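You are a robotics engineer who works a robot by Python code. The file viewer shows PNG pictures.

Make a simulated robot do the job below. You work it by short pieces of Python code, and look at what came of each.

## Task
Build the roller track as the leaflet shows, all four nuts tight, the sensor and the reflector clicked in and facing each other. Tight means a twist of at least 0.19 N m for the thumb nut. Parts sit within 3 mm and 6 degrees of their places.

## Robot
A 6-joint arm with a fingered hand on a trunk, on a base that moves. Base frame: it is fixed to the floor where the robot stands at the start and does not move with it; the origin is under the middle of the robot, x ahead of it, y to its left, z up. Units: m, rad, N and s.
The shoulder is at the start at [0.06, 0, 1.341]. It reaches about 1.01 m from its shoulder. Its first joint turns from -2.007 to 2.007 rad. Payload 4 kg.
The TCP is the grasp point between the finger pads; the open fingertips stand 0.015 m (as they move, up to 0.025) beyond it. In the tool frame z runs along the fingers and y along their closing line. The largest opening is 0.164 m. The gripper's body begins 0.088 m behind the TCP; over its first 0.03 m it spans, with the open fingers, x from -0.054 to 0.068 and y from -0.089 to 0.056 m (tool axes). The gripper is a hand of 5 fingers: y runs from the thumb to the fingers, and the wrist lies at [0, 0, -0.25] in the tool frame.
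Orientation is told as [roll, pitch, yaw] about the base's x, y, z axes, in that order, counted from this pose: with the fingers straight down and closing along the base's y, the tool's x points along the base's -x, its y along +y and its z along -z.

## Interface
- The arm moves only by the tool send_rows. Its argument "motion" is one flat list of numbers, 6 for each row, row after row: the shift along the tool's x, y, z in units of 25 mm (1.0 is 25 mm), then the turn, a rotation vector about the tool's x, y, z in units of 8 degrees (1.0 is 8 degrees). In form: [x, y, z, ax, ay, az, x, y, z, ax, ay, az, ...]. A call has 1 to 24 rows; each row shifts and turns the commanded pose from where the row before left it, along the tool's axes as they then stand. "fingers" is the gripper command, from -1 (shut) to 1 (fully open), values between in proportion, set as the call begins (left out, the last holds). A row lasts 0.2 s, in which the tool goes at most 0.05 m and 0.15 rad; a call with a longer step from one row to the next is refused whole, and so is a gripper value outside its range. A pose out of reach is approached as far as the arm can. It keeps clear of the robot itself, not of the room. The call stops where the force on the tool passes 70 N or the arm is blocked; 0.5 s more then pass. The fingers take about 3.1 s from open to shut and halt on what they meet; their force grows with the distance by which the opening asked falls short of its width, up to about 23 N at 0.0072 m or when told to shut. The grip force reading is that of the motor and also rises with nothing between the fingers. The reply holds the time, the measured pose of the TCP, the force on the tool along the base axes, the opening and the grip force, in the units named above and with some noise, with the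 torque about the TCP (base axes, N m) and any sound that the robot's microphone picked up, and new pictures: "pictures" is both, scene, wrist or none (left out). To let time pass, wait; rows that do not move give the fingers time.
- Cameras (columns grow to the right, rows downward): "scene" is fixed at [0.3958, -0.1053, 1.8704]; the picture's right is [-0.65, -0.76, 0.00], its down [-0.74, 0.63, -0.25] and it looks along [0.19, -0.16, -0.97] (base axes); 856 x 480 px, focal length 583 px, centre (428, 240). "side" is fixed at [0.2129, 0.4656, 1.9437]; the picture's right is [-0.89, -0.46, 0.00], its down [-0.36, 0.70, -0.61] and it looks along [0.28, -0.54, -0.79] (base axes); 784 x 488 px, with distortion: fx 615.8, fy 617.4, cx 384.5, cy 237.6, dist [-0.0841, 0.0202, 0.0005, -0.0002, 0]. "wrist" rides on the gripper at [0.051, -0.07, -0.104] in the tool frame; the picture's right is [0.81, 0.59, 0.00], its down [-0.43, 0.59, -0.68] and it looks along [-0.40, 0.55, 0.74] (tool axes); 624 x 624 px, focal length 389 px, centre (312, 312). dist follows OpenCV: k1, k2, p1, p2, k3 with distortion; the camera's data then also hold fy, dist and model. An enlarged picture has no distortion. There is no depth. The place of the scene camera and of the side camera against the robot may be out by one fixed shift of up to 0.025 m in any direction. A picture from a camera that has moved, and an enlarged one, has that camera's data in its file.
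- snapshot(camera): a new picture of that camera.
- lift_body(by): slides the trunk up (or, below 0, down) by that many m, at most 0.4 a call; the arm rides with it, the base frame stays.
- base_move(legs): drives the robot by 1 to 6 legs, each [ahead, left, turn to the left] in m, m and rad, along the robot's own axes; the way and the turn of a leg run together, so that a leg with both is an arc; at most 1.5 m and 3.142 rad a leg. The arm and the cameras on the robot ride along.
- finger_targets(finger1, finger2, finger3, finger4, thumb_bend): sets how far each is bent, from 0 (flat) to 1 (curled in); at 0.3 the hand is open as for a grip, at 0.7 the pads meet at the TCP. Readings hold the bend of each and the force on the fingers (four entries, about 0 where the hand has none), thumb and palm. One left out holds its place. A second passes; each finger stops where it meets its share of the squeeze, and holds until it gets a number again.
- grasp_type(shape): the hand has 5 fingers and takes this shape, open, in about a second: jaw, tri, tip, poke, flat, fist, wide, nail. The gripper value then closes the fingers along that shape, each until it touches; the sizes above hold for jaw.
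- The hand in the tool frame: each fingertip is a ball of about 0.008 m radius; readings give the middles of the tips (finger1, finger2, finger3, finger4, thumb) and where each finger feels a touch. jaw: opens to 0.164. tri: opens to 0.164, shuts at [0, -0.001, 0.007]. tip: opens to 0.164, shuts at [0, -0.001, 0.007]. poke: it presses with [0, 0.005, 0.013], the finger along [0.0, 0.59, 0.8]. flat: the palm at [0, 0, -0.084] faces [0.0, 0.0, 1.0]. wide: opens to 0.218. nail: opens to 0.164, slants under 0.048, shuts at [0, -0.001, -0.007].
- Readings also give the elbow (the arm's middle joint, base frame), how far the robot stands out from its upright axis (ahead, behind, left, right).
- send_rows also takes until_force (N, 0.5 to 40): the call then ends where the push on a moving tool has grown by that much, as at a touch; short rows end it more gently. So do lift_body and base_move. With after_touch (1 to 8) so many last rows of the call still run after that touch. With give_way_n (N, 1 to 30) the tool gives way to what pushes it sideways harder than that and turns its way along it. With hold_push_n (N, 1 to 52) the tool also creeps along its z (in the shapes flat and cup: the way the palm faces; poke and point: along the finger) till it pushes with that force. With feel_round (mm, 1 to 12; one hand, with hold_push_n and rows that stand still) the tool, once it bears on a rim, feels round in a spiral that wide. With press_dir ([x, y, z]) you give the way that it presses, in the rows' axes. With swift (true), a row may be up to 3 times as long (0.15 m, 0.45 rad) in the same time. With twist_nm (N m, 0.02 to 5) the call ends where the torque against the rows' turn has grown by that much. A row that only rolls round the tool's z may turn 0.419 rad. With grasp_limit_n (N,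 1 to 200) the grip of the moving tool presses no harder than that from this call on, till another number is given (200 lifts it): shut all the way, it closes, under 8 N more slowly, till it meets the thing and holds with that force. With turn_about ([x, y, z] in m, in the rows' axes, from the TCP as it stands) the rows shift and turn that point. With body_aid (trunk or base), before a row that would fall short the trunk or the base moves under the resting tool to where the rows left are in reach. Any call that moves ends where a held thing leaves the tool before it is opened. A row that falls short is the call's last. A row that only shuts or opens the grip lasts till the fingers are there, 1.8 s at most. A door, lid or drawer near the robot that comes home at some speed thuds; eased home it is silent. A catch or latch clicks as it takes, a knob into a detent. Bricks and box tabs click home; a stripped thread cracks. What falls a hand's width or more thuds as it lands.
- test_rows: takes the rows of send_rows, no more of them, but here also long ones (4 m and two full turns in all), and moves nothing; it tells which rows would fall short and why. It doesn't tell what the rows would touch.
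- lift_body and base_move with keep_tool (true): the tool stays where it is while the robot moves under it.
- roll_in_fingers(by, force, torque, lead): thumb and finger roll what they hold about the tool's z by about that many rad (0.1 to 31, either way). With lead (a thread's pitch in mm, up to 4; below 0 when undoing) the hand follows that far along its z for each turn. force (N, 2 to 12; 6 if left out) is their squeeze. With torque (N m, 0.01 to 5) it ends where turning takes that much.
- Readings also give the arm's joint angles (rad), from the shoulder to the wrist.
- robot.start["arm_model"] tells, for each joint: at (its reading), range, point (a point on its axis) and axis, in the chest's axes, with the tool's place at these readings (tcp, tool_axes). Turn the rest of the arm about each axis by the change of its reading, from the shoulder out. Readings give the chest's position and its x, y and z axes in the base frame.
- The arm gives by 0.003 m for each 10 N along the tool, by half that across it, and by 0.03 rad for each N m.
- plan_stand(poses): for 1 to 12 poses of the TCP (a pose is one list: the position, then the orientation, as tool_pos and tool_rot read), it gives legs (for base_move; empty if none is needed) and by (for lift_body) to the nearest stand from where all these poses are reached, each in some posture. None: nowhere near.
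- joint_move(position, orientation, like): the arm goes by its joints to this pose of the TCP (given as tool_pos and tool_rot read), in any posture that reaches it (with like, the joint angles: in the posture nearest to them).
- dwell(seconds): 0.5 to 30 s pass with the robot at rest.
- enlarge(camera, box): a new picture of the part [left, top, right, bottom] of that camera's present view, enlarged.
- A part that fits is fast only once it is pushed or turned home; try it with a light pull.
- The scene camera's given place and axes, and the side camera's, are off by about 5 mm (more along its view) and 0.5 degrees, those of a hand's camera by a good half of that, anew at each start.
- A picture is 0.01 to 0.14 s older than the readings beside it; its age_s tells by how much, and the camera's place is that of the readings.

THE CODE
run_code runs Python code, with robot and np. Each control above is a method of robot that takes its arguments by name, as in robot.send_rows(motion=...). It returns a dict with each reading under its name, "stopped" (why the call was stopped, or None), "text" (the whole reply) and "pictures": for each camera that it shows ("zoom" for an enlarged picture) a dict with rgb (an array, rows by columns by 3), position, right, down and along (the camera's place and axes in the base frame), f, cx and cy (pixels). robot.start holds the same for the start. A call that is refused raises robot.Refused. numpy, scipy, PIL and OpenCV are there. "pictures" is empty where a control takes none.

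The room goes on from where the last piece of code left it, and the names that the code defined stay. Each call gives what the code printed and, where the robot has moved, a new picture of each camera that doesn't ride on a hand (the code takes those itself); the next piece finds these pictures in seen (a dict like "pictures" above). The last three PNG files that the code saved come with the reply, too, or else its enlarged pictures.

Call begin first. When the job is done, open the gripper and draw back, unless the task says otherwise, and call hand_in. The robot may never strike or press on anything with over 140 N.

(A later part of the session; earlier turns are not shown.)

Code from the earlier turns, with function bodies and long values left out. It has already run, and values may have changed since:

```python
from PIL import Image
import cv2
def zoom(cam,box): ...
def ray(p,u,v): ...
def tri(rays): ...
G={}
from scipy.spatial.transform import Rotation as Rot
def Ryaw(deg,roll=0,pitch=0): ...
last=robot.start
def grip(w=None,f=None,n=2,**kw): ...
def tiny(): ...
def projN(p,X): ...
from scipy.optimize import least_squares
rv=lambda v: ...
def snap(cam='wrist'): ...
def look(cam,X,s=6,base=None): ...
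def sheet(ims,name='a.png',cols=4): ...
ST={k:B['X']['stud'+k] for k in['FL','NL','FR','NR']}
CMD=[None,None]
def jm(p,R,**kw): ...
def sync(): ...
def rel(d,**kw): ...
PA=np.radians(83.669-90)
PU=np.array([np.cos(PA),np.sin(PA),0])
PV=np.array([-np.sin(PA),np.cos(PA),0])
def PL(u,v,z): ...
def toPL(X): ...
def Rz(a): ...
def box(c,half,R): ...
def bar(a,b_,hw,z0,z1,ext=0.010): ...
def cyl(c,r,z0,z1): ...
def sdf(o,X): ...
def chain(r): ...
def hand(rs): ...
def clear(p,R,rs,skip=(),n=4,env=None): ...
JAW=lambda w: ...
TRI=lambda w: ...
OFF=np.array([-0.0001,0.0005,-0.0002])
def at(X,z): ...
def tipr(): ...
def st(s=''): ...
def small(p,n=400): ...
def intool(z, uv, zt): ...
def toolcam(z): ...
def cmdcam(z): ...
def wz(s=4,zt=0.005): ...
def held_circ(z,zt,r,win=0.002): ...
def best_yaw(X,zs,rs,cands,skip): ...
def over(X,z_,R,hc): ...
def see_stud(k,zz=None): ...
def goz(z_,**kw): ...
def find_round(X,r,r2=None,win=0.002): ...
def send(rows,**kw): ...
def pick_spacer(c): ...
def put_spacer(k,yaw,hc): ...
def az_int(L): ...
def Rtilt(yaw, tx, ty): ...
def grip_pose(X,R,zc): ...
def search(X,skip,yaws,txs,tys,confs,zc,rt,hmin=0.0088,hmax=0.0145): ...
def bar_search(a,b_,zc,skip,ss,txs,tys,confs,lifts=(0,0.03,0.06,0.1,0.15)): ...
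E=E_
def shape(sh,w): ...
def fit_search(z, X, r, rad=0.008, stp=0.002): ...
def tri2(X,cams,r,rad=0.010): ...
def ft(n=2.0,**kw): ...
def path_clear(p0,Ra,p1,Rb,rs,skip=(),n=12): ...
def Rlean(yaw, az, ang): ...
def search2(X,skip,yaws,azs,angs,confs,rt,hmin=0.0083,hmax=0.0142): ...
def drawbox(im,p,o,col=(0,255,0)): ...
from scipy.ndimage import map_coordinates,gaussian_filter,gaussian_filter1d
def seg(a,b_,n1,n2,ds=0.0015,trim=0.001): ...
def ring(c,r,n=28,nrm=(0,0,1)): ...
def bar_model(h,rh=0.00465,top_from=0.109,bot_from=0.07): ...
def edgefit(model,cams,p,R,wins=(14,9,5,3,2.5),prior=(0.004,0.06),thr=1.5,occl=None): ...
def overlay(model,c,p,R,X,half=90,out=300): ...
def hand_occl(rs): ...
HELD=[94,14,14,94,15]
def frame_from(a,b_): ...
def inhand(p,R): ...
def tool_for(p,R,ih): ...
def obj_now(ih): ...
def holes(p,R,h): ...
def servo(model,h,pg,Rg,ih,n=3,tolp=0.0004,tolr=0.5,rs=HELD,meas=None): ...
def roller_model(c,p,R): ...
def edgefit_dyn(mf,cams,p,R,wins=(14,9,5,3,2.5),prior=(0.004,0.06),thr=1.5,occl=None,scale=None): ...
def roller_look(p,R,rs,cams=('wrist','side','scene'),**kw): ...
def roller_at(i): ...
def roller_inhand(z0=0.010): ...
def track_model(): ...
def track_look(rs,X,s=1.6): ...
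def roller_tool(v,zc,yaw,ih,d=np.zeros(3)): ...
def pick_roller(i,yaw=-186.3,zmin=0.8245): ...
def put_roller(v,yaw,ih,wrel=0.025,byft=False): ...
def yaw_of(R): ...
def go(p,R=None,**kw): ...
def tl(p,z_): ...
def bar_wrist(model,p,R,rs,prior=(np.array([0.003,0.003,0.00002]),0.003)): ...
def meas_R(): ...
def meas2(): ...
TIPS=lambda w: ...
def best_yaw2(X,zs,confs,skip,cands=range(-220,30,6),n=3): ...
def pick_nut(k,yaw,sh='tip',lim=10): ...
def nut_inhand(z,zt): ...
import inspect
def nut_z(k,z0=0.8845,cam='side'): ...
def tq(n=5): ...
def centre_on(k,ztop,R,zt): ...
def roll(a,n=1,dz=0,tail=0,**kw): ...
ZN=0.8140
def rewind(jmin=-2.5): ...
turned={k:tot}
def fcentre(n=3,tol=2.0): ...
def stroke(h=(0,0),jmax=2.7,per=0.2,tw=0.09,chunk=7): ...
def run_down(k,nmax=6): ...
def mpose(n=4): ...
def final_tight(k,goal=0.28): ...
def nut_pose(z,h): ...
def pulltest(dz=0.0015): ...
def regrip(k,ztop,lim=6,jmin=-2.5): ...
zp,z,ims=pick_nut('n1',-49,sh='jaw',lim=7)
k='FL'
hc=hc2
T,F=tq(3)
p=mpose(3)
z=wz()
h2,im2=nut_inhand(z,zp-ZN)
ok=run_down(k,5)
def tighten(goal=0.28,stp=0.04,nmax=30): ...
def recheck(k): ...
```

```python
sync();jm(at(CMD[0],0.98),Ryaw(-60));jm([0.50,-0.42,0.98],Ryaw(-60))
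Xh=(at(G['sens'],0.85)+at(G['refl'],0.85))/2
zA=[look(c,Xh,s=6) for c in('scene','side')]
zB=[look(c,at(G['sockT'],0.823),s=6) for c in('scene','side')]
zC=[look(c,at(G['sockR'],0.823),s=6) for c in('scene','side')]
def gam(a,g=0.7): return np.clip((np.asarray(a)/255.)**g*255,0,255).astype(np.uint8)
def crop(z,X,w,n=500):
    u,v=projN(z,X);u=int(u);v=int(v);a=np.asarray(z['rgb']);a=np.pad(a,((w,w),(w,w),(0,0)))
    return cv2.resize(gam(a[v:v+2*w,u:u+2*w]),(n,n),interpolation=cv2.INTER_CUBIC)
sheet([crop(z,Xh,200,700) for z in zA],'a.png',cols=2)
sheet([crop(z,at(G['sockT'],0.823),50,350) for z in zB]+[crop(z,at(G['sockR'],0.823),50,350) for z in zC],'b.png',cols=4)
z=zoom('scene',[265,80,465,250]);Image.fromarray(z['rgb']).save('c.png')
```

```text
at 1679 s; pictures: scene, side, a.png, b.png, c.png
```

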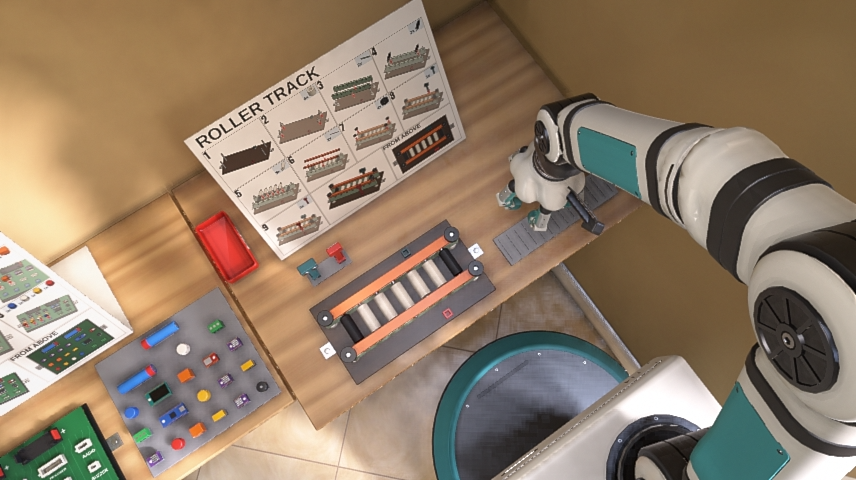

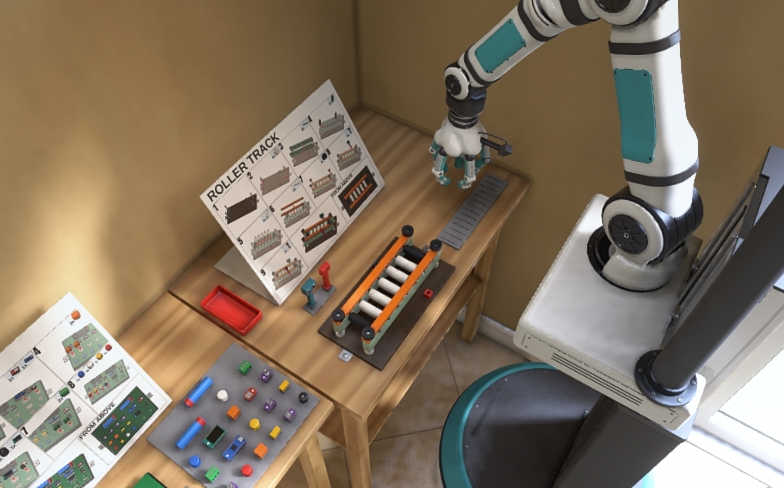

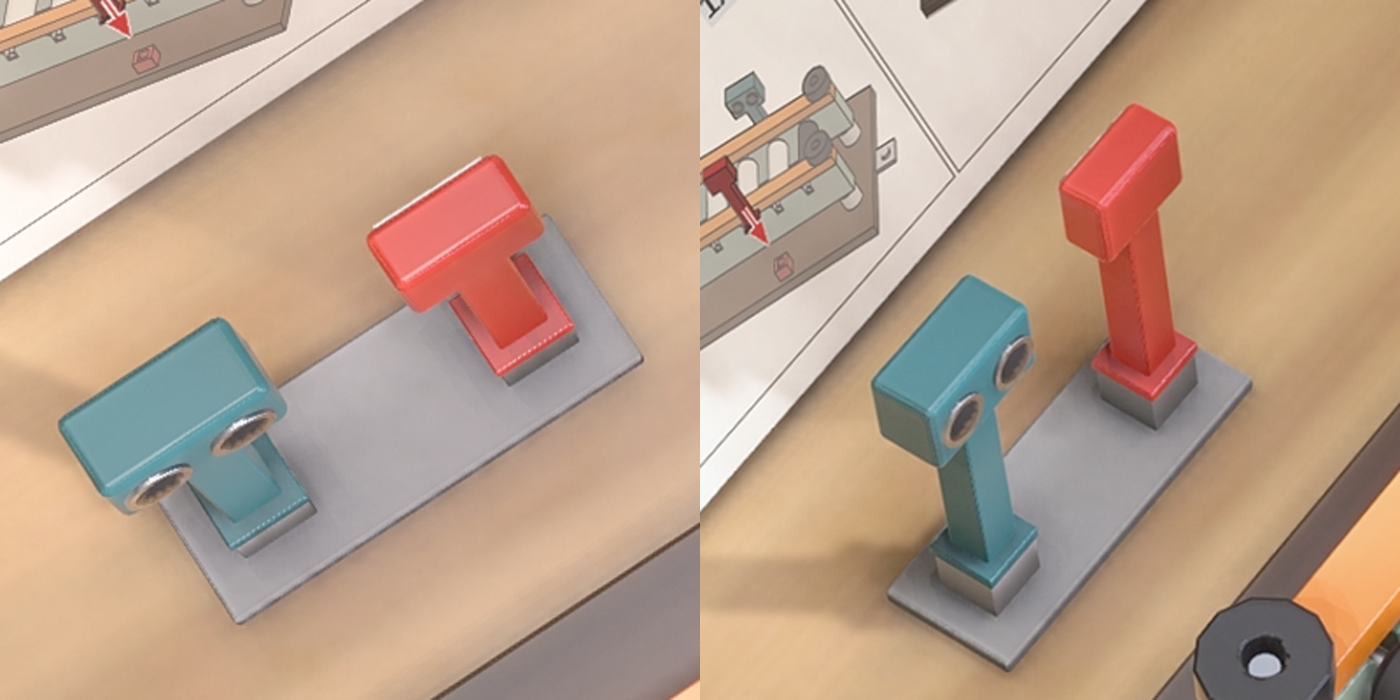

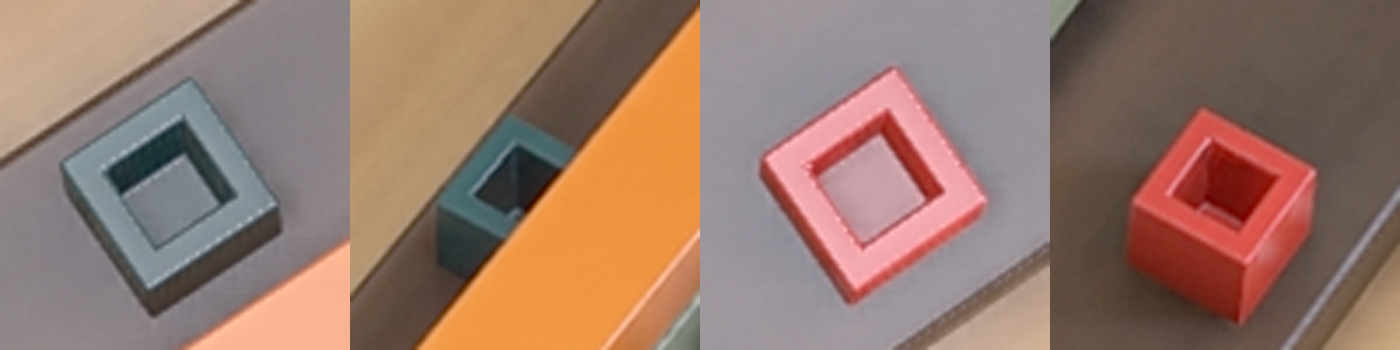

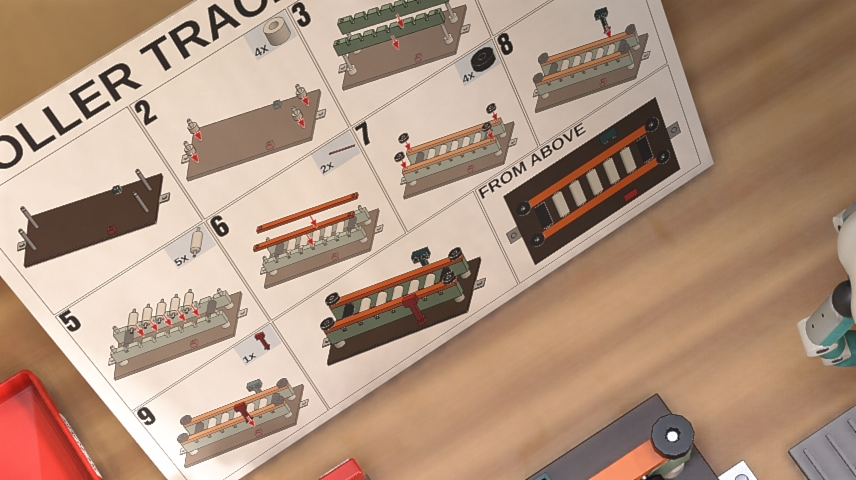

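```python
def uncrop(z,X,w,n,px):
    u,v=projN(z,X);return (int(u)-w+px[0]*2*w/n,int(v)-w+px[1]*2*w/n)
pts={'sA':((62,422),(172,383)),'sB':((219,320),(270,277)),'sC':((268,392),(328,307)),'sD':((108,497),(230,417)),
'rA':((368,232),(362,187)),'rB':((494,156),(435,104)),'rC':((528,205),(475,124)),'rD':((400,285),(402,207)),
'scD':((233,548),(290,582)),'scC':((311,499),(338,527)),'rcD':((500,373),(452,395)),'rcC':((575,325),(497,345)),
'hD':((240,620),(312,663)),'hC':((643,356),(553,380)),'ssD':((248,555),(298,614)),'rsD':((510,385),(457,430)),
'lensL':((160,488),(263,421)),'lensR':((244,432),(315,362))}
TP={}
for k_,(a,b) in pts.items():
    P,e=tri([ray(zA[0],*uncrop(zA[0],Xh,200,700,a)),ray(zA[1],*uncrop(zA[1],Xh,200,700,b))]);TP[k_]=P
    print(k_,np.round(P,4),np.round(np.array(toPL(P))*1e3,1),round(e[0]*1e3,2))
```

```text
sA [ 0.6793 -0.0626  0.8884] [133.8 121.5 888.4] 0.16
sB [ 0.6757 -0.0921  0.8889] [133.4  91.8 888.9] 0.21
sC [ 0.6612 -0.0907  0.8899] [118.9  91.5 889.9] 0.06
sD [ 0.6648 -0.0607  0.8892] [119.1 121.7 889.2] 0.29
rA [ 0.6716 -0.1194  0.8878] [132.4  64.2 887.8] 0.46
rB [ 0.6682 -0.1426  0.8892] [131.5  40.7 889.2] 0.15
rC [ 0.6582 -0.1416  0.8899] [121.5  40.6 889.9] 0.02
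rD [ 0.661  -0.1178  0.8897] [121.7  64.6 889.7] 0.24
scD [ 0.6638 -0.0683  0.8186] [119.  114.1 818.6] 0.3
scC [ 0.6618 -0.0837  0.819 ] [118.7  98.6 819. ] 0.34
rcD [ 0.658  -0.122   0.8184] [119.1  60.  818.4] 0.16
rcC [ 0.6562 -0.1372  0.818 ] [119.1  44.8 818. ] 0.1
hD [ 0.6564 -0.0611  0.8038] [110.9 120.5 803.8] 0.24
hC [ 0.6478 -0.1433  0.8025] [111.4  37.8 802.5] 0.18
ssD [ 0.6644 -0.0691  0.8049] [119.7 113.3 804.9] 0.09
rsD [ 0.6585 -0.1223  0.8046] [119.6  59.8 804.6] 0.11
lensL [ 0.6629 -0.0676  0.8798] [118.1 114.6 879.8] 0.07
lensR [ 0.6611 -0.0836  0.8803] [118.   98.5 880.3] 0.11
at 1679 s; pictures: none, as the robot has not moved
```

```python
def box_edges(c,h,n=8,only=None):
    out=[];c=np.array(c,float);h=np.array(h,float);I=np.eye(3)
    for a in range(3):
        b,d=[i for i in range(3) if i!=a]
        for sb in(-1,1):
            for sd_ in(-1,1):
                if only=='top' and not(d==2 and sd_==1): continue
                if only=='vert' and a!=2: continue
                for t in np.linspace(-0.8,0.8,n):
                    out.append((c+I[a]*h[a]*t+I[b]*h[b]*sb+I[d]*h[d]*sd_,I[a],I[b]*sb,I[d]*sd_))
    return out
def ray_boxes(o,X,boxes):
    d=o-X;m=np.zeros(len(X),bool)
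    for c,h in boxes:
        h=np.array(h)-0.0002
        with np.errstate(divide='ignore',invalid='ignore'):
            t1=(np.array(c)-h-X)/d;t2=(np.array(c)+h-X)/d
        tn=np.minimum(t1,t2).max(1);tf=np.maximum(t1,t2).min(1);m|=(tf>np.maximum(tn,0))&(tn<1)
    return m
def pfit(mk,cams,p,R,q,qs,prior=(0.003,0.05),wins=(7,4,3,2.5),thr=1.2,occl=None,rprior=None):
    p=np.array(p,float);q=np.array(q,float);p0=p.copy();R0=R.copy();q0=q.copy();qs=np.array(qs,float)
    ims=[gaussian_filter(np.asarray(c['rgb'],np.float32),(0.8,0.8,0)) for c in cams]
    rp=np.array(rprior if rprior is not None else [prior[1]]*3)
    for win0 in wins:
        ed,boxes=mk(q);P,Tn,N1,N2=[np.array(x) for x in zip(*ed)];O_=[]
        for c,im in zip(cams,ims):
            k_=max(1,c['f']/np.linalg.norm(c['position']-p)/3500);win=win0*k_
            o=R.T@(c['position']-p);v=o-P;v/=np.linalg.norm(v,axis=1)[:,None];X=p+P@R.T
            vis=(((v*N1).sum(1)>0.03)|((v*N2).sum(1)>0.03))&~ray_boxes(o,P,boxes)
            if occl is not None: vis&=~occl(c,X)
            U=projN(c,X);t=projN(c,X+1e-4*Tn@R.T)-U;t/=np.linalg.norm(t,axis=1)[:,None]+1e-12;n=np.c_[-t[:,1],t[:,0]]
            Hh,Ww=im.shape[:2];vis&=(U[:,0]>12)&(U[:,0]<Ww-12)&(U[:,1]>12)&(U[:,1]<Hh-12);idx=np.where(vis)[0]
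            if len(idx)==0: continue
            s=np.arange(-win-1,win+1.01,0.25);pr=0
            for k in(-1.5,0,1.5):
                Q=U[idx,None]+n[idx,None]*s[None,:,None]+k*t[idx,None]-0.5
                pr=pr+np.stack([map_coordinates(im[...,ch],[Q[...,1],Q[...,0]],order=1) for ch in range(3)],-1)/3
            g=np.linalg.norm(np.gradient(gaussian_filter1d(pr,1.5,axis=1),0.25,axis=1),axis=2)
            gs=np.sqrt(g)*np.exp(-0.5*(s/(1.2*win))**2);j=gs[:,3:-3].argmax(1)+3;ar=np.arange(len(idx));gm=g[ar,j];ok=(gm>thr)&(gm>=g[ar,j-2])&(gm>=g[ar,j+2])
            O_.append((c,idx[ok],(U[idx]+n[idx]*s[j][:,None])[ok],n[idx][ok],np.minimum(gm[ok]/8,1)/k_,idx))
        def f(x):
            R_=rv(x[3:6])@R;P_=np.array([e[0] for e in mk(q+x[6:])[0]]) if len(q) else P
            out=[((projN(c,p+x[:3]+P_[i]@R_.T)-qq)*n).sum(1)*w for c,i,qq,n,w,_ in O_ if len(i)]
            return np.concatenate(out+[(p+x[:3]-p0)/prior[0],Rot.from_matrix(R_@R0.T).as_rotvec()/rp,(q+x[6:]-q0)/qs])
        s_=least_squares(f,np.zeros(6+len(q)),loss='cauchy',f_scale=max(0.6,win0/5),x_scale=[1e-3]*3+[1e-2]*3+[1e-3]*len(q),max_nfev=25)
        p=p+s_.x[:3];R=rv(s_.x[3:6])@R;q=q+s_.x[6:]
    P=np.array([e[0] for e in mk(q)[0]]);out=[]
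    for c,i,qq,n,w,idx in O_:
        U=projN(c,p+P[idx]@R.T);lo=U.min(0)-15;hi=U.max(0)+15;m=(lo+hi)/2;half=(hi-lo).max()/2;k=400/(2*half)
        im=cv2.warpAffine(gam(c['rgb']),np.array([[k,0,-k*(m[0]-half)+0.5*k-0.5],[0,k,-k*(m[1]-half)+0.5*k-0.5]]),(400,400),flags=cv2.INTER_CUBIC)
        for u in (U-m+half)*k:
            if 1<=u[0]<399 and 1<=u[1]<399: im[int(u[1]-0.5):int(u[1]+1.5),int(u[0]-0.5):int(u[0]+1.5)]=(255,255,0)
        out.append(im)
    J=s_.jac;sd=np.sqrt(np.diag(np.linalg.inv(J.T@J)))*0.5
    return p,R,q,sd,out
def post(q,peg=None):
    hx,hy,hh,st_,cw,ct,L=q   # origin: middle of the head's top
    B_=[([0,0,-hh/2],[hx/2,hy/2,hh/2]),([0,0,-(L+hh)/2],[st_/2,st_/2,(L-hh)/2]),([0,0,-L-ct/2],[cw/2,cw/2,ct/2])]
    ed=box_edges(*B_[0])+box_edges(*B_[1],n=14,only='vert')+box_edges(*B_[2],n=6)
    if peg is not None:
        B_.append(([0,0,-L-ct-peg[1]/2],[peg[0]/2,peg[0]/2,peg[1]/2]));ed+=box_edges(*B_[3],n=6)
    return ed,B_
RP=Rz(np.degrees(PA)) if False else np.c_[np.r_[PU[:2],0],np.r_[PV[:2],0],[0,0,1]]
PO={};ims=[]
for k_,p0,q0 in(('S',PL(0.1264,0.1065,0.8895),[0.016,0.031,0.019,0.011,0.016,0.003,0.071]),('R',PL(0.1267,0.0525,0.8895),[0.011,0.025,0.019,0.011,0.016,0.003,0.071])):
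    p,R_,q,sd,im=pfit(post,zA,p0,RP,q0,[0.002]*7);PO[k_]=(p,R_,q);ims+=im
    print(k_,np.round(p,4),np.round(np.degrees(Rot.from_matrix(RP.T@R_).as_rotvec()),2),np.round(q*1e3,2),np.round(sd*1e3,2))
def sock(q):
    w,hw,h=q
    B_=[([0,0,-h/2],[w/2,w/2,h/2])]
    return box_edges(*B_[0])+[(a,t,np.array([0,0,1.]),np.array([0,0,1.])) for a,t,_,_ in box_edges([0,0,-0.001],[hw/2,hw/2,0.001],only='top')],B_
def env_occl(c,X):
    o=np.array(toPL(c['position']));Y=np.array([toPL(x) for x in X])
    return ray_boxes(o,Y,[([s*0.036,0,0.848],[0.0085,0.14,0.0235]) for s in(-1,1)])
SO={};ims2=[]
for k_,zz,g in(('S',zB,'sockT'),('R',zC,'sockR')):
    p,R_,q,sd,im=pfit(sock,zz,at(G[g],0.823),RP,[0.0155,0.0095,0.013],[0.002]*3,rprior=[0.002,0.002,0.05],occl=env_occl);SO[k_]=(p,R_,q);ims2+=im
    print(k_,np.round(p,4),np.round(np.array(toPL(p))*1e3,2),np.round(np.degrees(Rot.from_matrix(RP.T@R_).as_rotvec()),2),np.round(q*1e3,2),np.round(sd*1e3,2))
sheet(ims+ims2,cols=4)
```

```text
S [ 0.6707 -0.0766  0.8893] [0.06 0.11 0.86] [14.75 31.07 18.52  9.49 15.76  0.01 72.5 ] [0.05 0.04 0.14 0.8  1.12 2.84 0.08 0.07 0.19 0.06 0.08 0.17 0.23]
R [ 0.6649 -0.1303  0.8888] [0.18 0.19 0.69] [10.8  24.86 18.62  9.5  15.67  2.44 69.87] [0.06 0.06 0.14 1.08 1.15 3.28 0.07 0.08 0.16 0.06 0.05 0.19 0.23]
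S [ 0.5937 -0.2266  0.8219] [ 66.78 -50.98 821.9 ] [ 0.03 -0.01 -0.03] [13.5   8.5  11.64] [0.04 0.04 0.15 1.22 1.07 6.38 0.05 0.06 0.24]
R [ 0.4609 -0.2119  0.8222] [-66.87 -51.06 822.15] [ 0.01 -0.   -0.66] [13.6   8.41 11.6 ] [0.03 0.04 0.11 1.01 0.99 4.59 0.04 0.06 0.15]
at 1679 s; pictures: a.png
```

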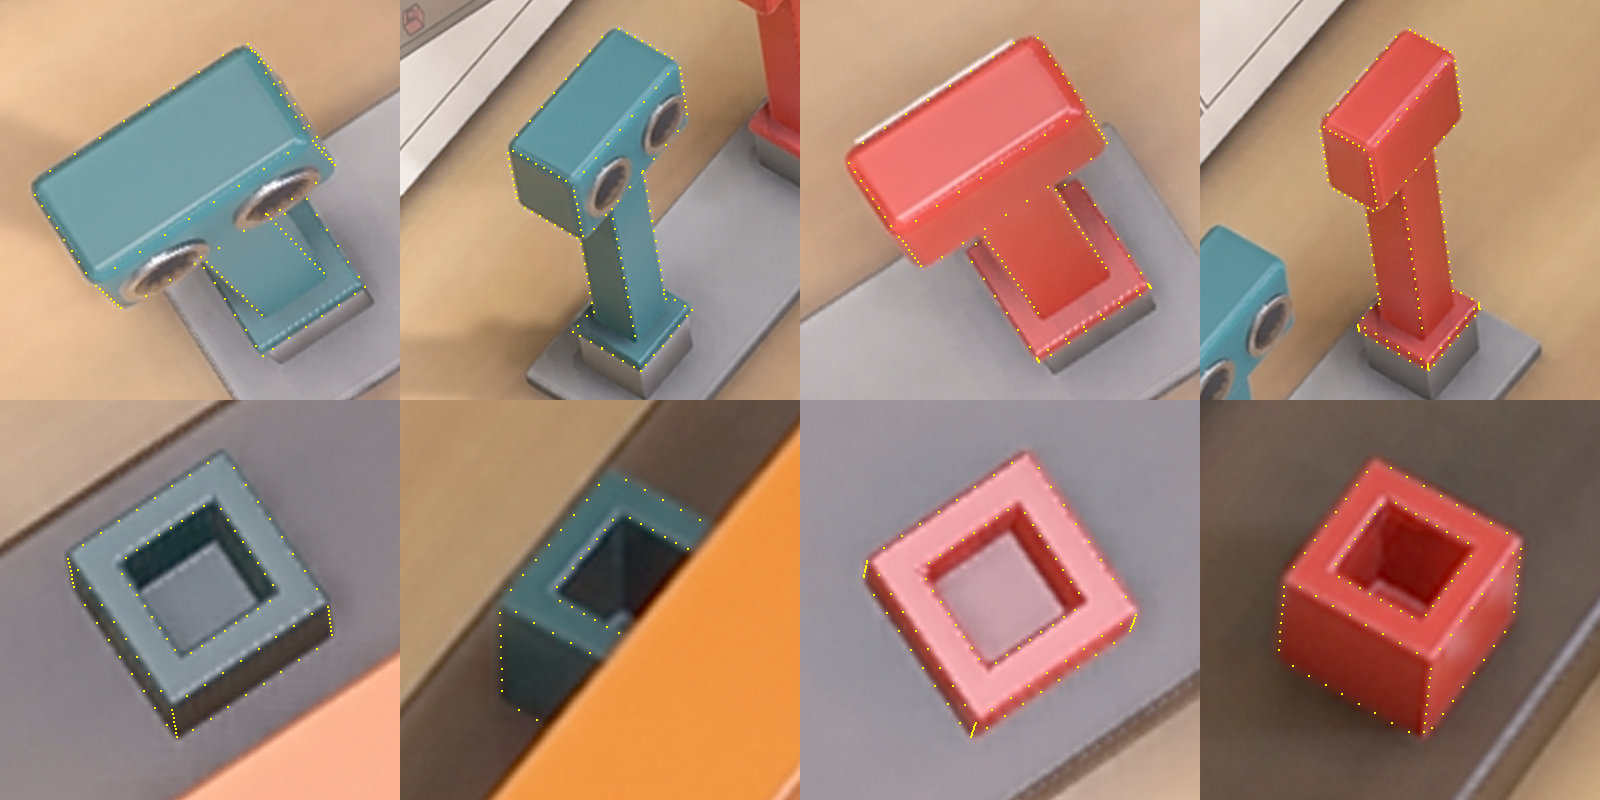

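```python
am=robot.start['arm_model'];print(type(am));
try:
    print([j['range'] for j in am['joints']])
except Exception as e: print(am)
for k_ in ST: E['nut'+k_]=cyl(at(ST[k_],0.8785),0.0135,0.0072) if False else box(at(ST[k_],0.8785),[0.0135,0.0135,0.0072],RP)
pS,RS,qS=PO['S'];pR,RR,qR=PO['R']
E['sens']=box(pS-[0,0,0.044],[0.009,0.016,0.044],RS);E['refl']=box(pR-[0,0,0.044],[0.008,0.013,0.044],RR)
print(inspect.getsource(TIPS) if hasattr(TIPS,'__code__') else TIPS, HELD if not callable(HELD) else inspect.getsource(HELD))
yS=np.degrees(PA)+90 if abs(PA)<1 else PA+90
print(PA,yS)
def HT(w): return [94,w*500+8,w*500+8,94,w*500+8]
for nm,X,yaw,sk in(('pickS',pS,yS,'sens'),('putS',at(SO['S'][0],0.8944),yS,'sens'),('pickR',pR,yS-180,'refl'),('putR',at(SO['R'][0],0.8944),yS-180,'refl')):
    for rs in(HT(0.02),TIPS(0.04)):
        print(nm,clear(X-[0,0,0.002],Ryaw(yaw),rs,(sk,'sens') if nm=='pickR' else (sk,)))
print(last['robot x, y, heading'],last['stands out'],E['wallR'])
```

```text
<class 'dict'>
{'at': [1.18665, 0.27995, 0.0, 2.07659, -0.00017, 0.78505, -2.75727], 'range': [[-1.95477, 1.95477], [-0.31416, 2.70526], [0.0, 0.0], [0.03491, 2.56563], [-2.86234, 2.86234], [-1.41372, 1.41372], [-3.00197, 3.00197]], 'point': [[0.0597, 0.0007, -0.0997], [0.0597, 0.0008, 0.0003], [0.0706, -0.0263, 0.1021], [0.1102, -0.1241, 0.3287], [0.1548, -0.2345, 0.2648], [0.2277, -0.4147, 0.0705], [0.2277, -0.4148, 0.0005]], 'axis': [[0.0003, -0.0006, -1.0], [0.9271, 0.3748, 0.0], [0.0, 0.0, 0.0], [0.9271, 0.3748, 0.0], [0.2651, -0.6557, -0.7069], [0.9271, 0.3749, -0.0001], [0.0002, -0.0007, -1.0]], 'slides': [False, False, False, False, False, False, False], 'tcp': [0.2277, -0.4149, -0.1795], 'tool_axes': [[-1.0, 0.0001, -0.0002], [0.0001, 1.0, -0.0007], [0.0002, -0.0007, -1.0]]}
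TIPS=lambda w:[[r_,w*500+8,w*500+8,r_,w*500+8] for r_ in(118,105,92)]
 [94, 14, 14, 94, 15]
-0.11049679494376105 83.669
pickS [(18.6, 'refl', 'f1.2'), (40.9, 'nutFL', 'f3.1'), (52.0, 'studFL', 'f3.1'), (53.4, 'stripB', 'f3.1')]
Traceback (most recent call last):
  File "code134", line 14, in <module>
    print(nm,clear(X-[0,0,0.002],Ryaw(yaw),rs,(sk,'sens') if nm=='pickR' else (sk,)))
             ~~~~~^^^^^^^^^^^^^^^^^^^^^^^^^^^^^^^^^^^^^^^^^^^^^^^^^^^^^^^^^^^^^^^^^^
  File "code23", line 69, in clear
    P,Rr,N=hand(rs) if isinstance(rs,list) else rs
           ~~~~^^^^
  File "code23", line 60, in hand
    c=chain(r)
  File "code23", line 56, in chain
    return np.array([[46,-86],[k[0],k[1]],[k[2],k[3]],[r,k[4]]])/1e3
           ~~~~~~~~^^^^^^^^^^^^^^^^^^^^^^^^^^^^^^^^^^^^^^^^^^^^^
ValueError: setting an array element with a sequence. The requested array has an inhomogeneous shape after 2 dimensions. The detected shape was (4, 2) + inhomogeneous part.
at 1679 s; pictures: none, as the robot has not moved
```

```python
for nm,X,yaw,sk in(('pickS',pS,yS,'sens'),('putS',at(SO['S'][0],0.8944),yS,'sens'),('pickR',pR,yS-180,'refl'),('putR',at(SO['R'][0],0.8944),yS-180,'refl')):
    for rs in[HT(0.012)]+TIPS(0.036)[:2]:
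        print(nm,clear(X-[0,0,0.002],Ryaw(yaw),rs,(sk,'sens') if nm=='pickR' else (sk,),n=3))
print(last['robot x, y, heading'],last['stands out'],E['wallR'],last['joint angles'],last['tool_pos'],last['tool_rot'])
for by in(-0.244,-0.28,-0.30):
    b=np.array([0.0654+(by+0.244)*0.109,by]);s=b+0.06*np.array([np.cos(-0.109),np.sin(-0.109)])
    for X in(SO['S'][0],pS):
        az=np.arctan2(X[1]-s[1],X[0]-s[0]);print(by,round(-1.674-np.radians(yS)+(az+0.109),3),end=' ')
    print()
z=zoom('side',[420,60,784,400]);Image.fromarray(z['rgb']).save('a.png')
```

```text
pickS [(18.6, 'refl', 'f1.2'), (43.3, 'nutFL', 'f3.1'), (54.4, 'studFL', 'f3.1')]
pickS [(19.9, 'refl', 'f2.2'), (36.1, 'nutFL', 'f3.1'), (47.3, 'studFL', 'f3.1')]
pickS [(19.9, 'refl', 'f2.2'), (36.1, 'nutFL', 'f3.1'), (47.3, 'studFL', 'f3.1')]
putS [(10.8, 'stripB', 'f3.2'), (14.8, 'refl', 'f4.2'), (18.6, 'railA', 'f3.2')]
putS [(6.5, 'stripB', 'f3.2'), (12.9, 'refl', 'f4.2'), (15.5, 'railA', 'f3.2')]
putS [(6.5, 'stripB', 'f3.2'), (11.9, 'refl', 'f4.2'), (15.5, 'railA', 'f3.2')]
pickR [(39.7, 'nutFL', 'f1.2'), (46.5, 'stripB', 'f4.2'), (49.0, 'railA', 'f4.2')]
pickR [(40.3, 'nutFL', 'f1.2'), (41.5, 'stripB', 'f5.1'), (46.7, 'railA', 'f5.1')]
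pickR [(37.8, 'nutFL', 'f1.2'), (41.5, 'stripB', 'f5.1'), (46.7, 'railA', 'f5.1')]
putR [(10.7, 'stripA', 'f2.2'), (18.5, 'railB', 'f2.2'), (28.3, 'r-2', 'f3.2')]
putR [(6.5, 'stripA', 'f2.2'), (15.5, 'railB', 'f2.2'), (21.1, 'r-1', 'f2.2')]
putR [(6.5, 'stripA', 'f2.2'), (15.5, 'railB', 'f2.2'), (21.1, 'r-1', 'f2.2')]
[0.0653, -0.2442, -0.109] [0.522, 0.343, 0.316, 0.317] ('half', array([ 0.9051, -0.7077,  0.    ]), array([0.1105, 0.9939, 0.    ])) [0.314, 0.33, 0.0, 2.211, -0.002, 0.599, -0.942] [0.4999, -0.4196, 0.9805] [-0.001, -0.002, -1.049]
-0.244 -2.974 -0.244 -2.717 
-0.28 -2.899 -0.28 -2.66 
-0.3 -2.858 -0.3 -2.63
at 1679 s; pictures: a.png
```

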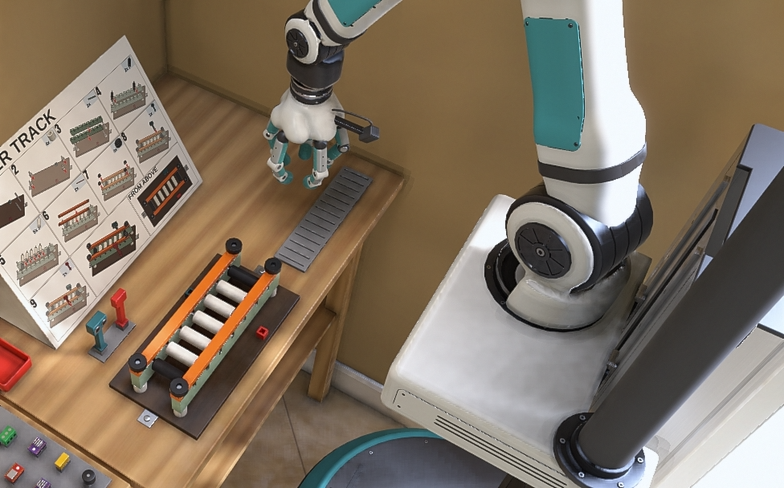

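```python
def test_to(p,R):
    d=CMD[1].T@(np.array(p)-CMD[0]);w=Rot.from_matrix(CMD[1].T@R).as_rotvec()
    r=robot.test_rows(motion=[float(x) for x in np.r_[d/0.025,w/np.radians(8)]]);return r['text']
for y in(82,83.7,85,86,88):
    print(y,test_to(at(SO['S'][0],0.893),Ryaw(y))[:300])
```

```text
82 every row is in reach
fingertips at the last pose, as now bent (base frame): [[0.599, -0.255, 0.886], [0.569, -0.241, 0.886], [0.574, -0.207, 0.887], [0.606, -0.202, 0.887], [0.622, -0.231, 0.886]]
83.7 every row is in reach
fingertips at the last pose, as now bent (base frame): [[0.6, -0.255, 0.886], [0.569, -0.241, 0.886], [0.574, -0.208, 0.887], [0.606, -0.201, 0.887], [0.622, -0.23, 0.886]]
85 every row is in reach
fingertips at the last pose, as now bent (base frame): [[0.6, -0.255, 0.886], [0.569, -0.242, 0.886], [0.573, -0.208, 0.887], [0.605, -0.201, 0.887], [0.622, -0.229, 0.886]]
86 every row is in reach
fingertips at the last pose, as now bent (base frame): [[0.601, -0.255, 0.886], [0.57, -0.242, 0.886], [0.573, -0.209, 0.887], [0.605, -0.201, 0.887], [0.622, -0.229, 0.886]]
88 every row is in reach
fingertips at the last pose, as now bent (base frame): [[0.602, -0.254, 0.886], [0.57, -0.243, 0.886], [0.572, -0.209, 0.887], [0.604, -0.2, 0.887], [0.622, -0.228, 0.886]]
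at 1679 s; pictures: scene, side
```

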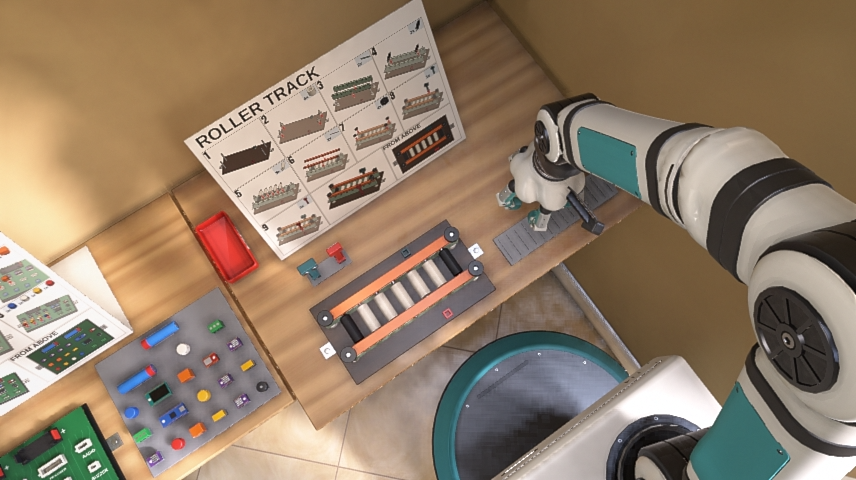

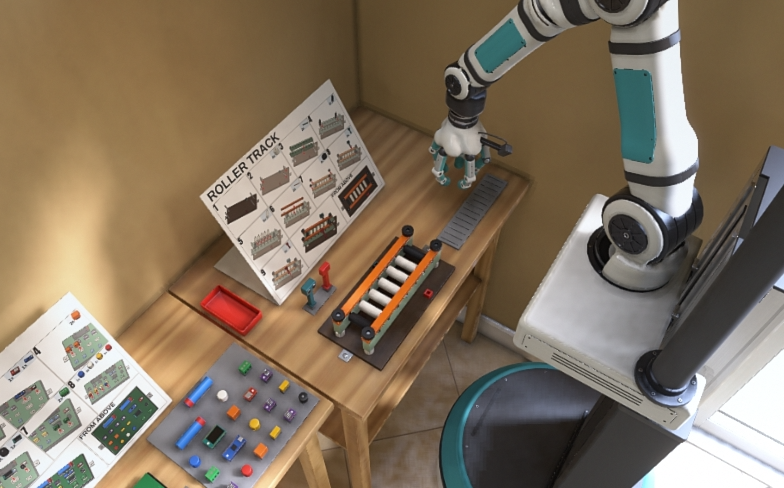

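```python
XS=SO['S'][0];XR=SO['R'][0]
go(at(XS,0.99),Ryaw(0));shape('tip',0.036)
go(at(XS,0.97),Ryaw(yS),tail=2);print(last['joint angles'],np.degrees(last['tool_rot']))
go(at(XS,0.93),step=0.012,until_force=3,tail=2);print(last['joint angles'],np.degrees(last['tool_rot']),mpose(3)-CMD[0]-OFF)
z=cmdcam(look('wrist',XS,s=6))
p,R_,q,sd,im=pfit(sock,[z],XS,RP,SO['S'][2],[0.0002]*3,prior=(0.002,0.05),rprior=[0.003,0.003,0.05],wins=(9,5,3,2.5))
print((p-XS)*1e3,np.degrees(Rot.from_matrix(RP.T@R_).as_rotvec()),q*1e3)
w=snap('wrist');sheet([cv2.resize(gam(w['rgb']),(600,600)),cv2.resize(im[0],(600,600))],cols=2)
```

```text
[-0.154, 0.466, 0.0, 2.025, 0.007, 0.654, -2.99] [ 0.1719 -0.1146 83.5945]
[-0.155, 0.557, 0.0, 2.016, 0.007, 0.569, -2.988] [ 0.0573 -0.1146 83.5945] [ 0.0006 -0.0014  0.    ]
[ 0.5951 -0.4191  0.0105] [-0.0481  0.0137  0.2725] [13.6285  8.4244 12.6325]
at 1692 s; pictures: scene, side, a.png
```

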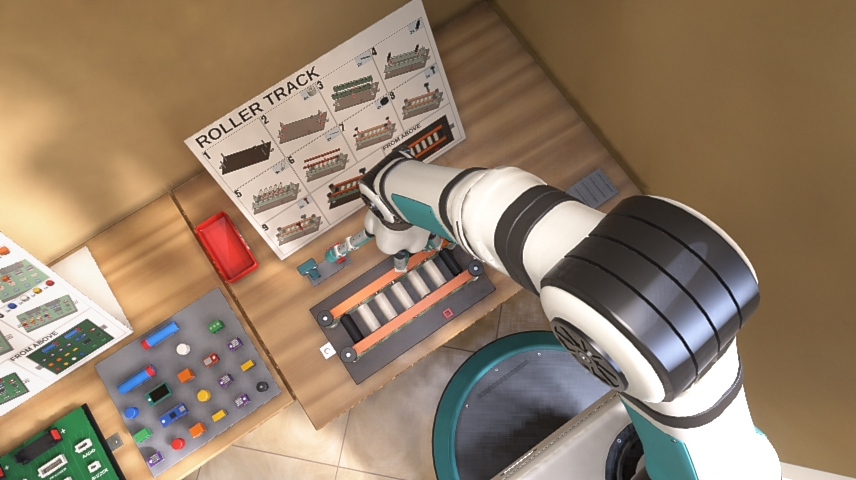

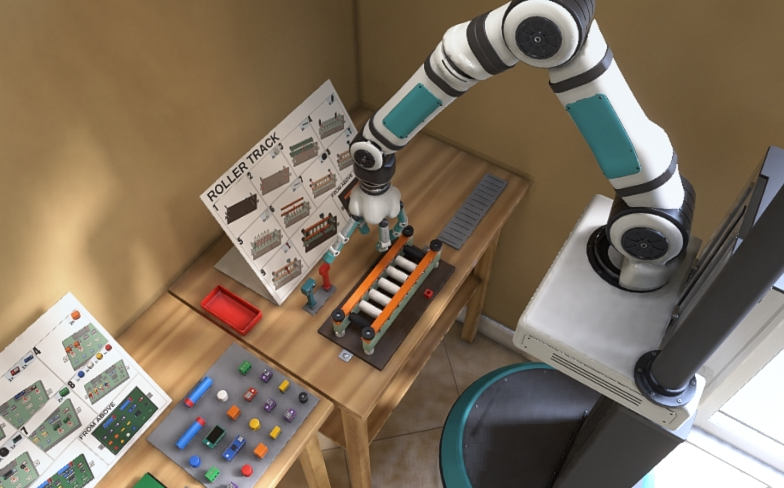

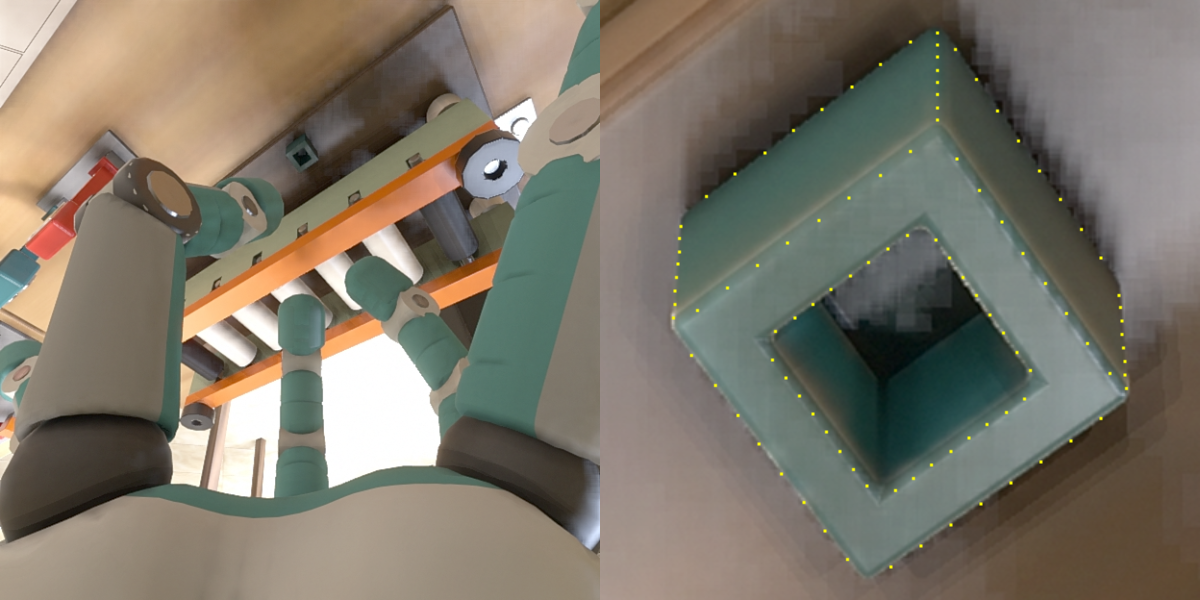

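```python
def grip_pose(p,R,dz=-0.0005,dy=0.0013): return p+R[:,1]*dy+[0,0,dz]-OFF
R=Ryaw(83.5)
goz(0.95);go(at(grip_pose(pS,R),0.95),R);jm(at(grip_pose(pS,R),0.935),R);print(last['joint angles'])
go(at(grip_pose(pS,R),0.912),step=0.006,until_force=3,tail=2);print(mpose(3)-CMD[0]-OFF)
qS=np.array([0.0148,0.031,0.0186,0.0095,0.0157,0.0025,0.0699]);qR=np.array([0.0108,0.0249,0.0186,0.0095,0.0157,0.0025,0.0699])
z=cmdcam(look('wrist',pS-[0,0,0.035],s=3))
p,R_,q,sd,im=pfit(post,[z],pS,RS,qS,[0.0002]*7,prior=(0.002,0.05),rprior=[0.004,0.004,0.02],wins=(9,5,3,2.5),occl=hand_occl([118,26,26,118,26]))
print((p-pS)*1e3,np.degrees(Rot.from_matrix(RP.T@R_).as_rotvec()),q*1e3,sd*1e3)
sheet([cv2.resize(gam(z['rgb']),(600,600)),cv2.resize(im[0],(600,600))],cols=2)
```

```text
[-0.41, 0.74, 0.0, 1.651, 0.007, 0.75, -2.73]
[-0.0008  0.0008 -0.0012]
[ 1.8609 -0.5089  1.0226] [ 0.0773  0.025  -2.0111] [14.7935 31.0181 18.5818  9.4029 15.5594  2.5146 69.943 ] [0.2263 0.2096 0.4868 1.3428 1.6628 5.0438 0.0855 0.0929 0.0983 0.075  0.1083 0.0998 0.1176]
at 1698 s; pictures: scene, side, a.png
```

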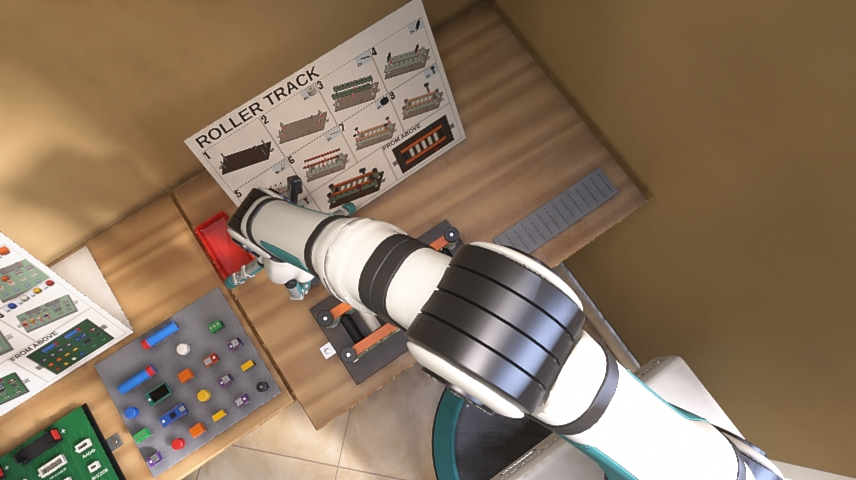

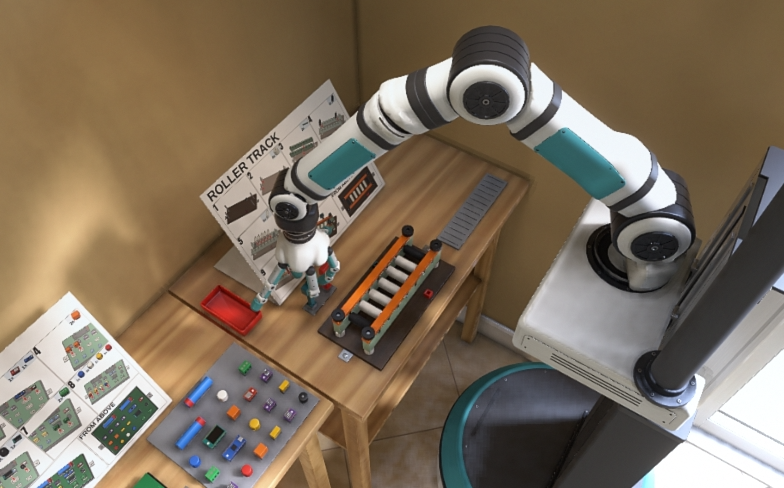

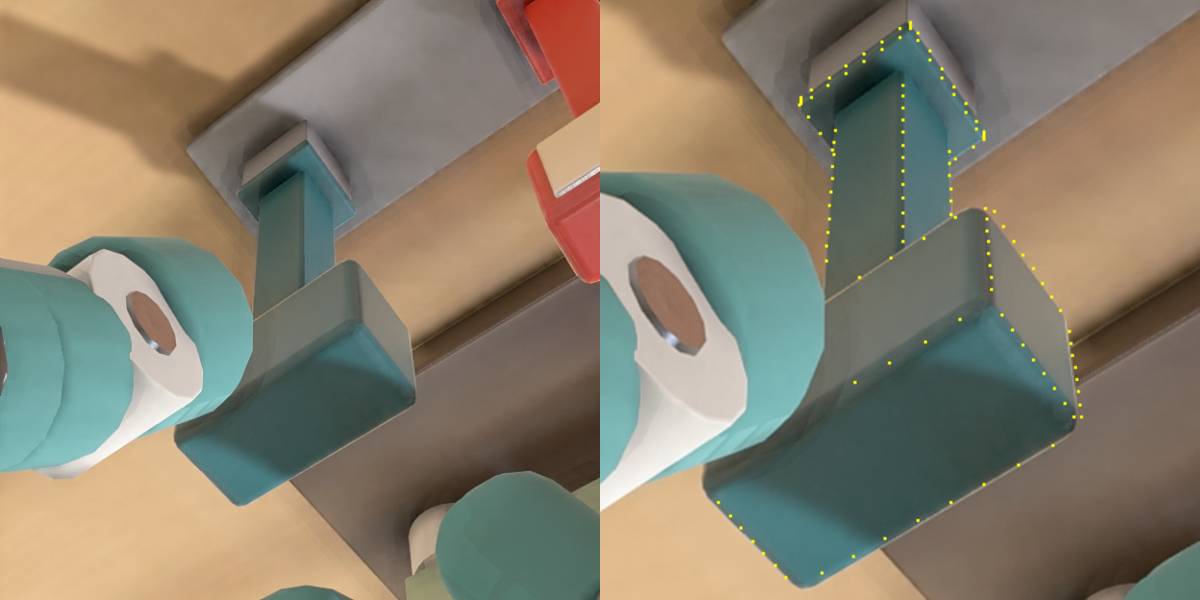

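```python
P=grip_pose(pS+[0.0013,-0.0006,0.001],R)
go(at(P,0.907),tail=1);r=go(P,step=0.003,until_force=2.5,tail=2);st('down');print(mpose(3)-pS)
z0=wz(3,0.015)
grip(f=-1,grasp_limit_n=6,n=3);grip(f=-1,n=2);st('grip');print(tq(3))
z1=wz(3,0.015);sheet([small(z0,500),small(z1,500)],cols=2)
```

```text
down pos [ 0.67   -0.0776  0.889 ] F [-0.18, 0.02, -0.34] w 0.0355 g 0.0 ff [0.1, 0.1, 0.0, 0.1, 0.0, 0.1] tips [116.5  26.5  26.2 118.   26.6] [ -9.3   7.2   6.2 -10.5   7. ]
[-0.0008 -0.0009 -0.0002]
grip pos [ 0.6699 -0.0775  0.889 ] F [0.15, -0.05, 0.22] w 0.0146 g 6.1 ff [0.1, 3.3, 3.4, 0.0, 6.7, 0.0] tips [100.3  16.   15.1  94.8  14.8] [2.8 6.7 6.1 5.  7.3]
(array([ 0.0067, -0.0133,  0.0033]), array([ 0.6333,  0.0333, -0.2667]))
at 1705 s; pictures: scene, side, a.png
```

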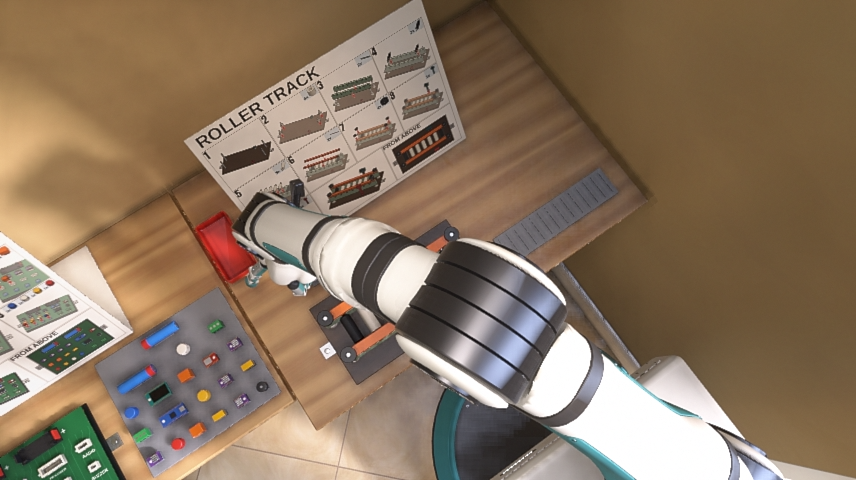

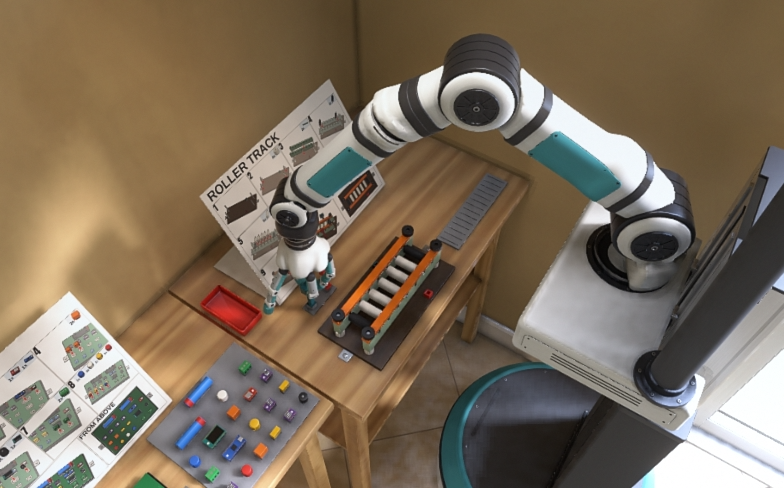

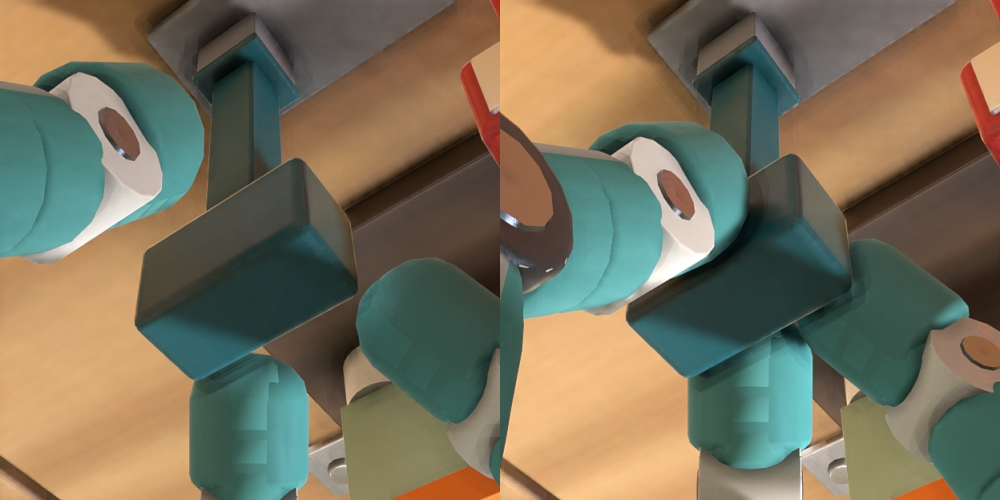

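```python
grip(f=-1,grasp_limit_n=18,n=3);grip(f=-1,n=2);st('firm')
r=rel([0,0,0.016],step=0.002,until_force=5,tail=1);st('lift')
if not r['stopped']:
    r=rel([0,0,0.024],step=0.006,until_force=5,tail=2);st('lift2')
z1=wz(3,0.03);z2=look('side',at(pS,0.87),s=6)
sheet([cv2.resize(gam(z1['rgb']),(600,600)),crop(z2,at(pS,0.87),220,600)],cols=2)
```

```text
firm pos [ 0.6699 -0.0775  0.889 ] F [0.11, 0.17, -0.3] w 0.0145 g 18.6 ff [0.1, 9.0, 8.9, 0.0, 17.9, 0.0] tips [93.7 14.6 14.7 94.4 13.6] [5.1 6.4 6.  5.2 5.8]
lift pos [ 0.6715 -0.0779  0.9057] F [-0.5, -0.2, -0.2] w 0.0135 g 18.1 ff [0.0, 9.7, 9.8, 0.0, 19.3, 0.0] tips [93.7 14.6 14.8 93.4 13.6] [5.1 6.4 6.5 5.6 5.8]
lift2 pos [ 0.6697 -0.0777  0.9297] F [-0.25, -0.18, -0.05] w 0.0136 g 17.9 ff [0.0, 9.6, 10.4, 0.1, 20.1, 0.0] tips [93.7 14.  14.2 93.4 15.6] [5.1 6.4 5.3 5.6 6. ]
at 1710 s; pictures: scene, side, a.png
```

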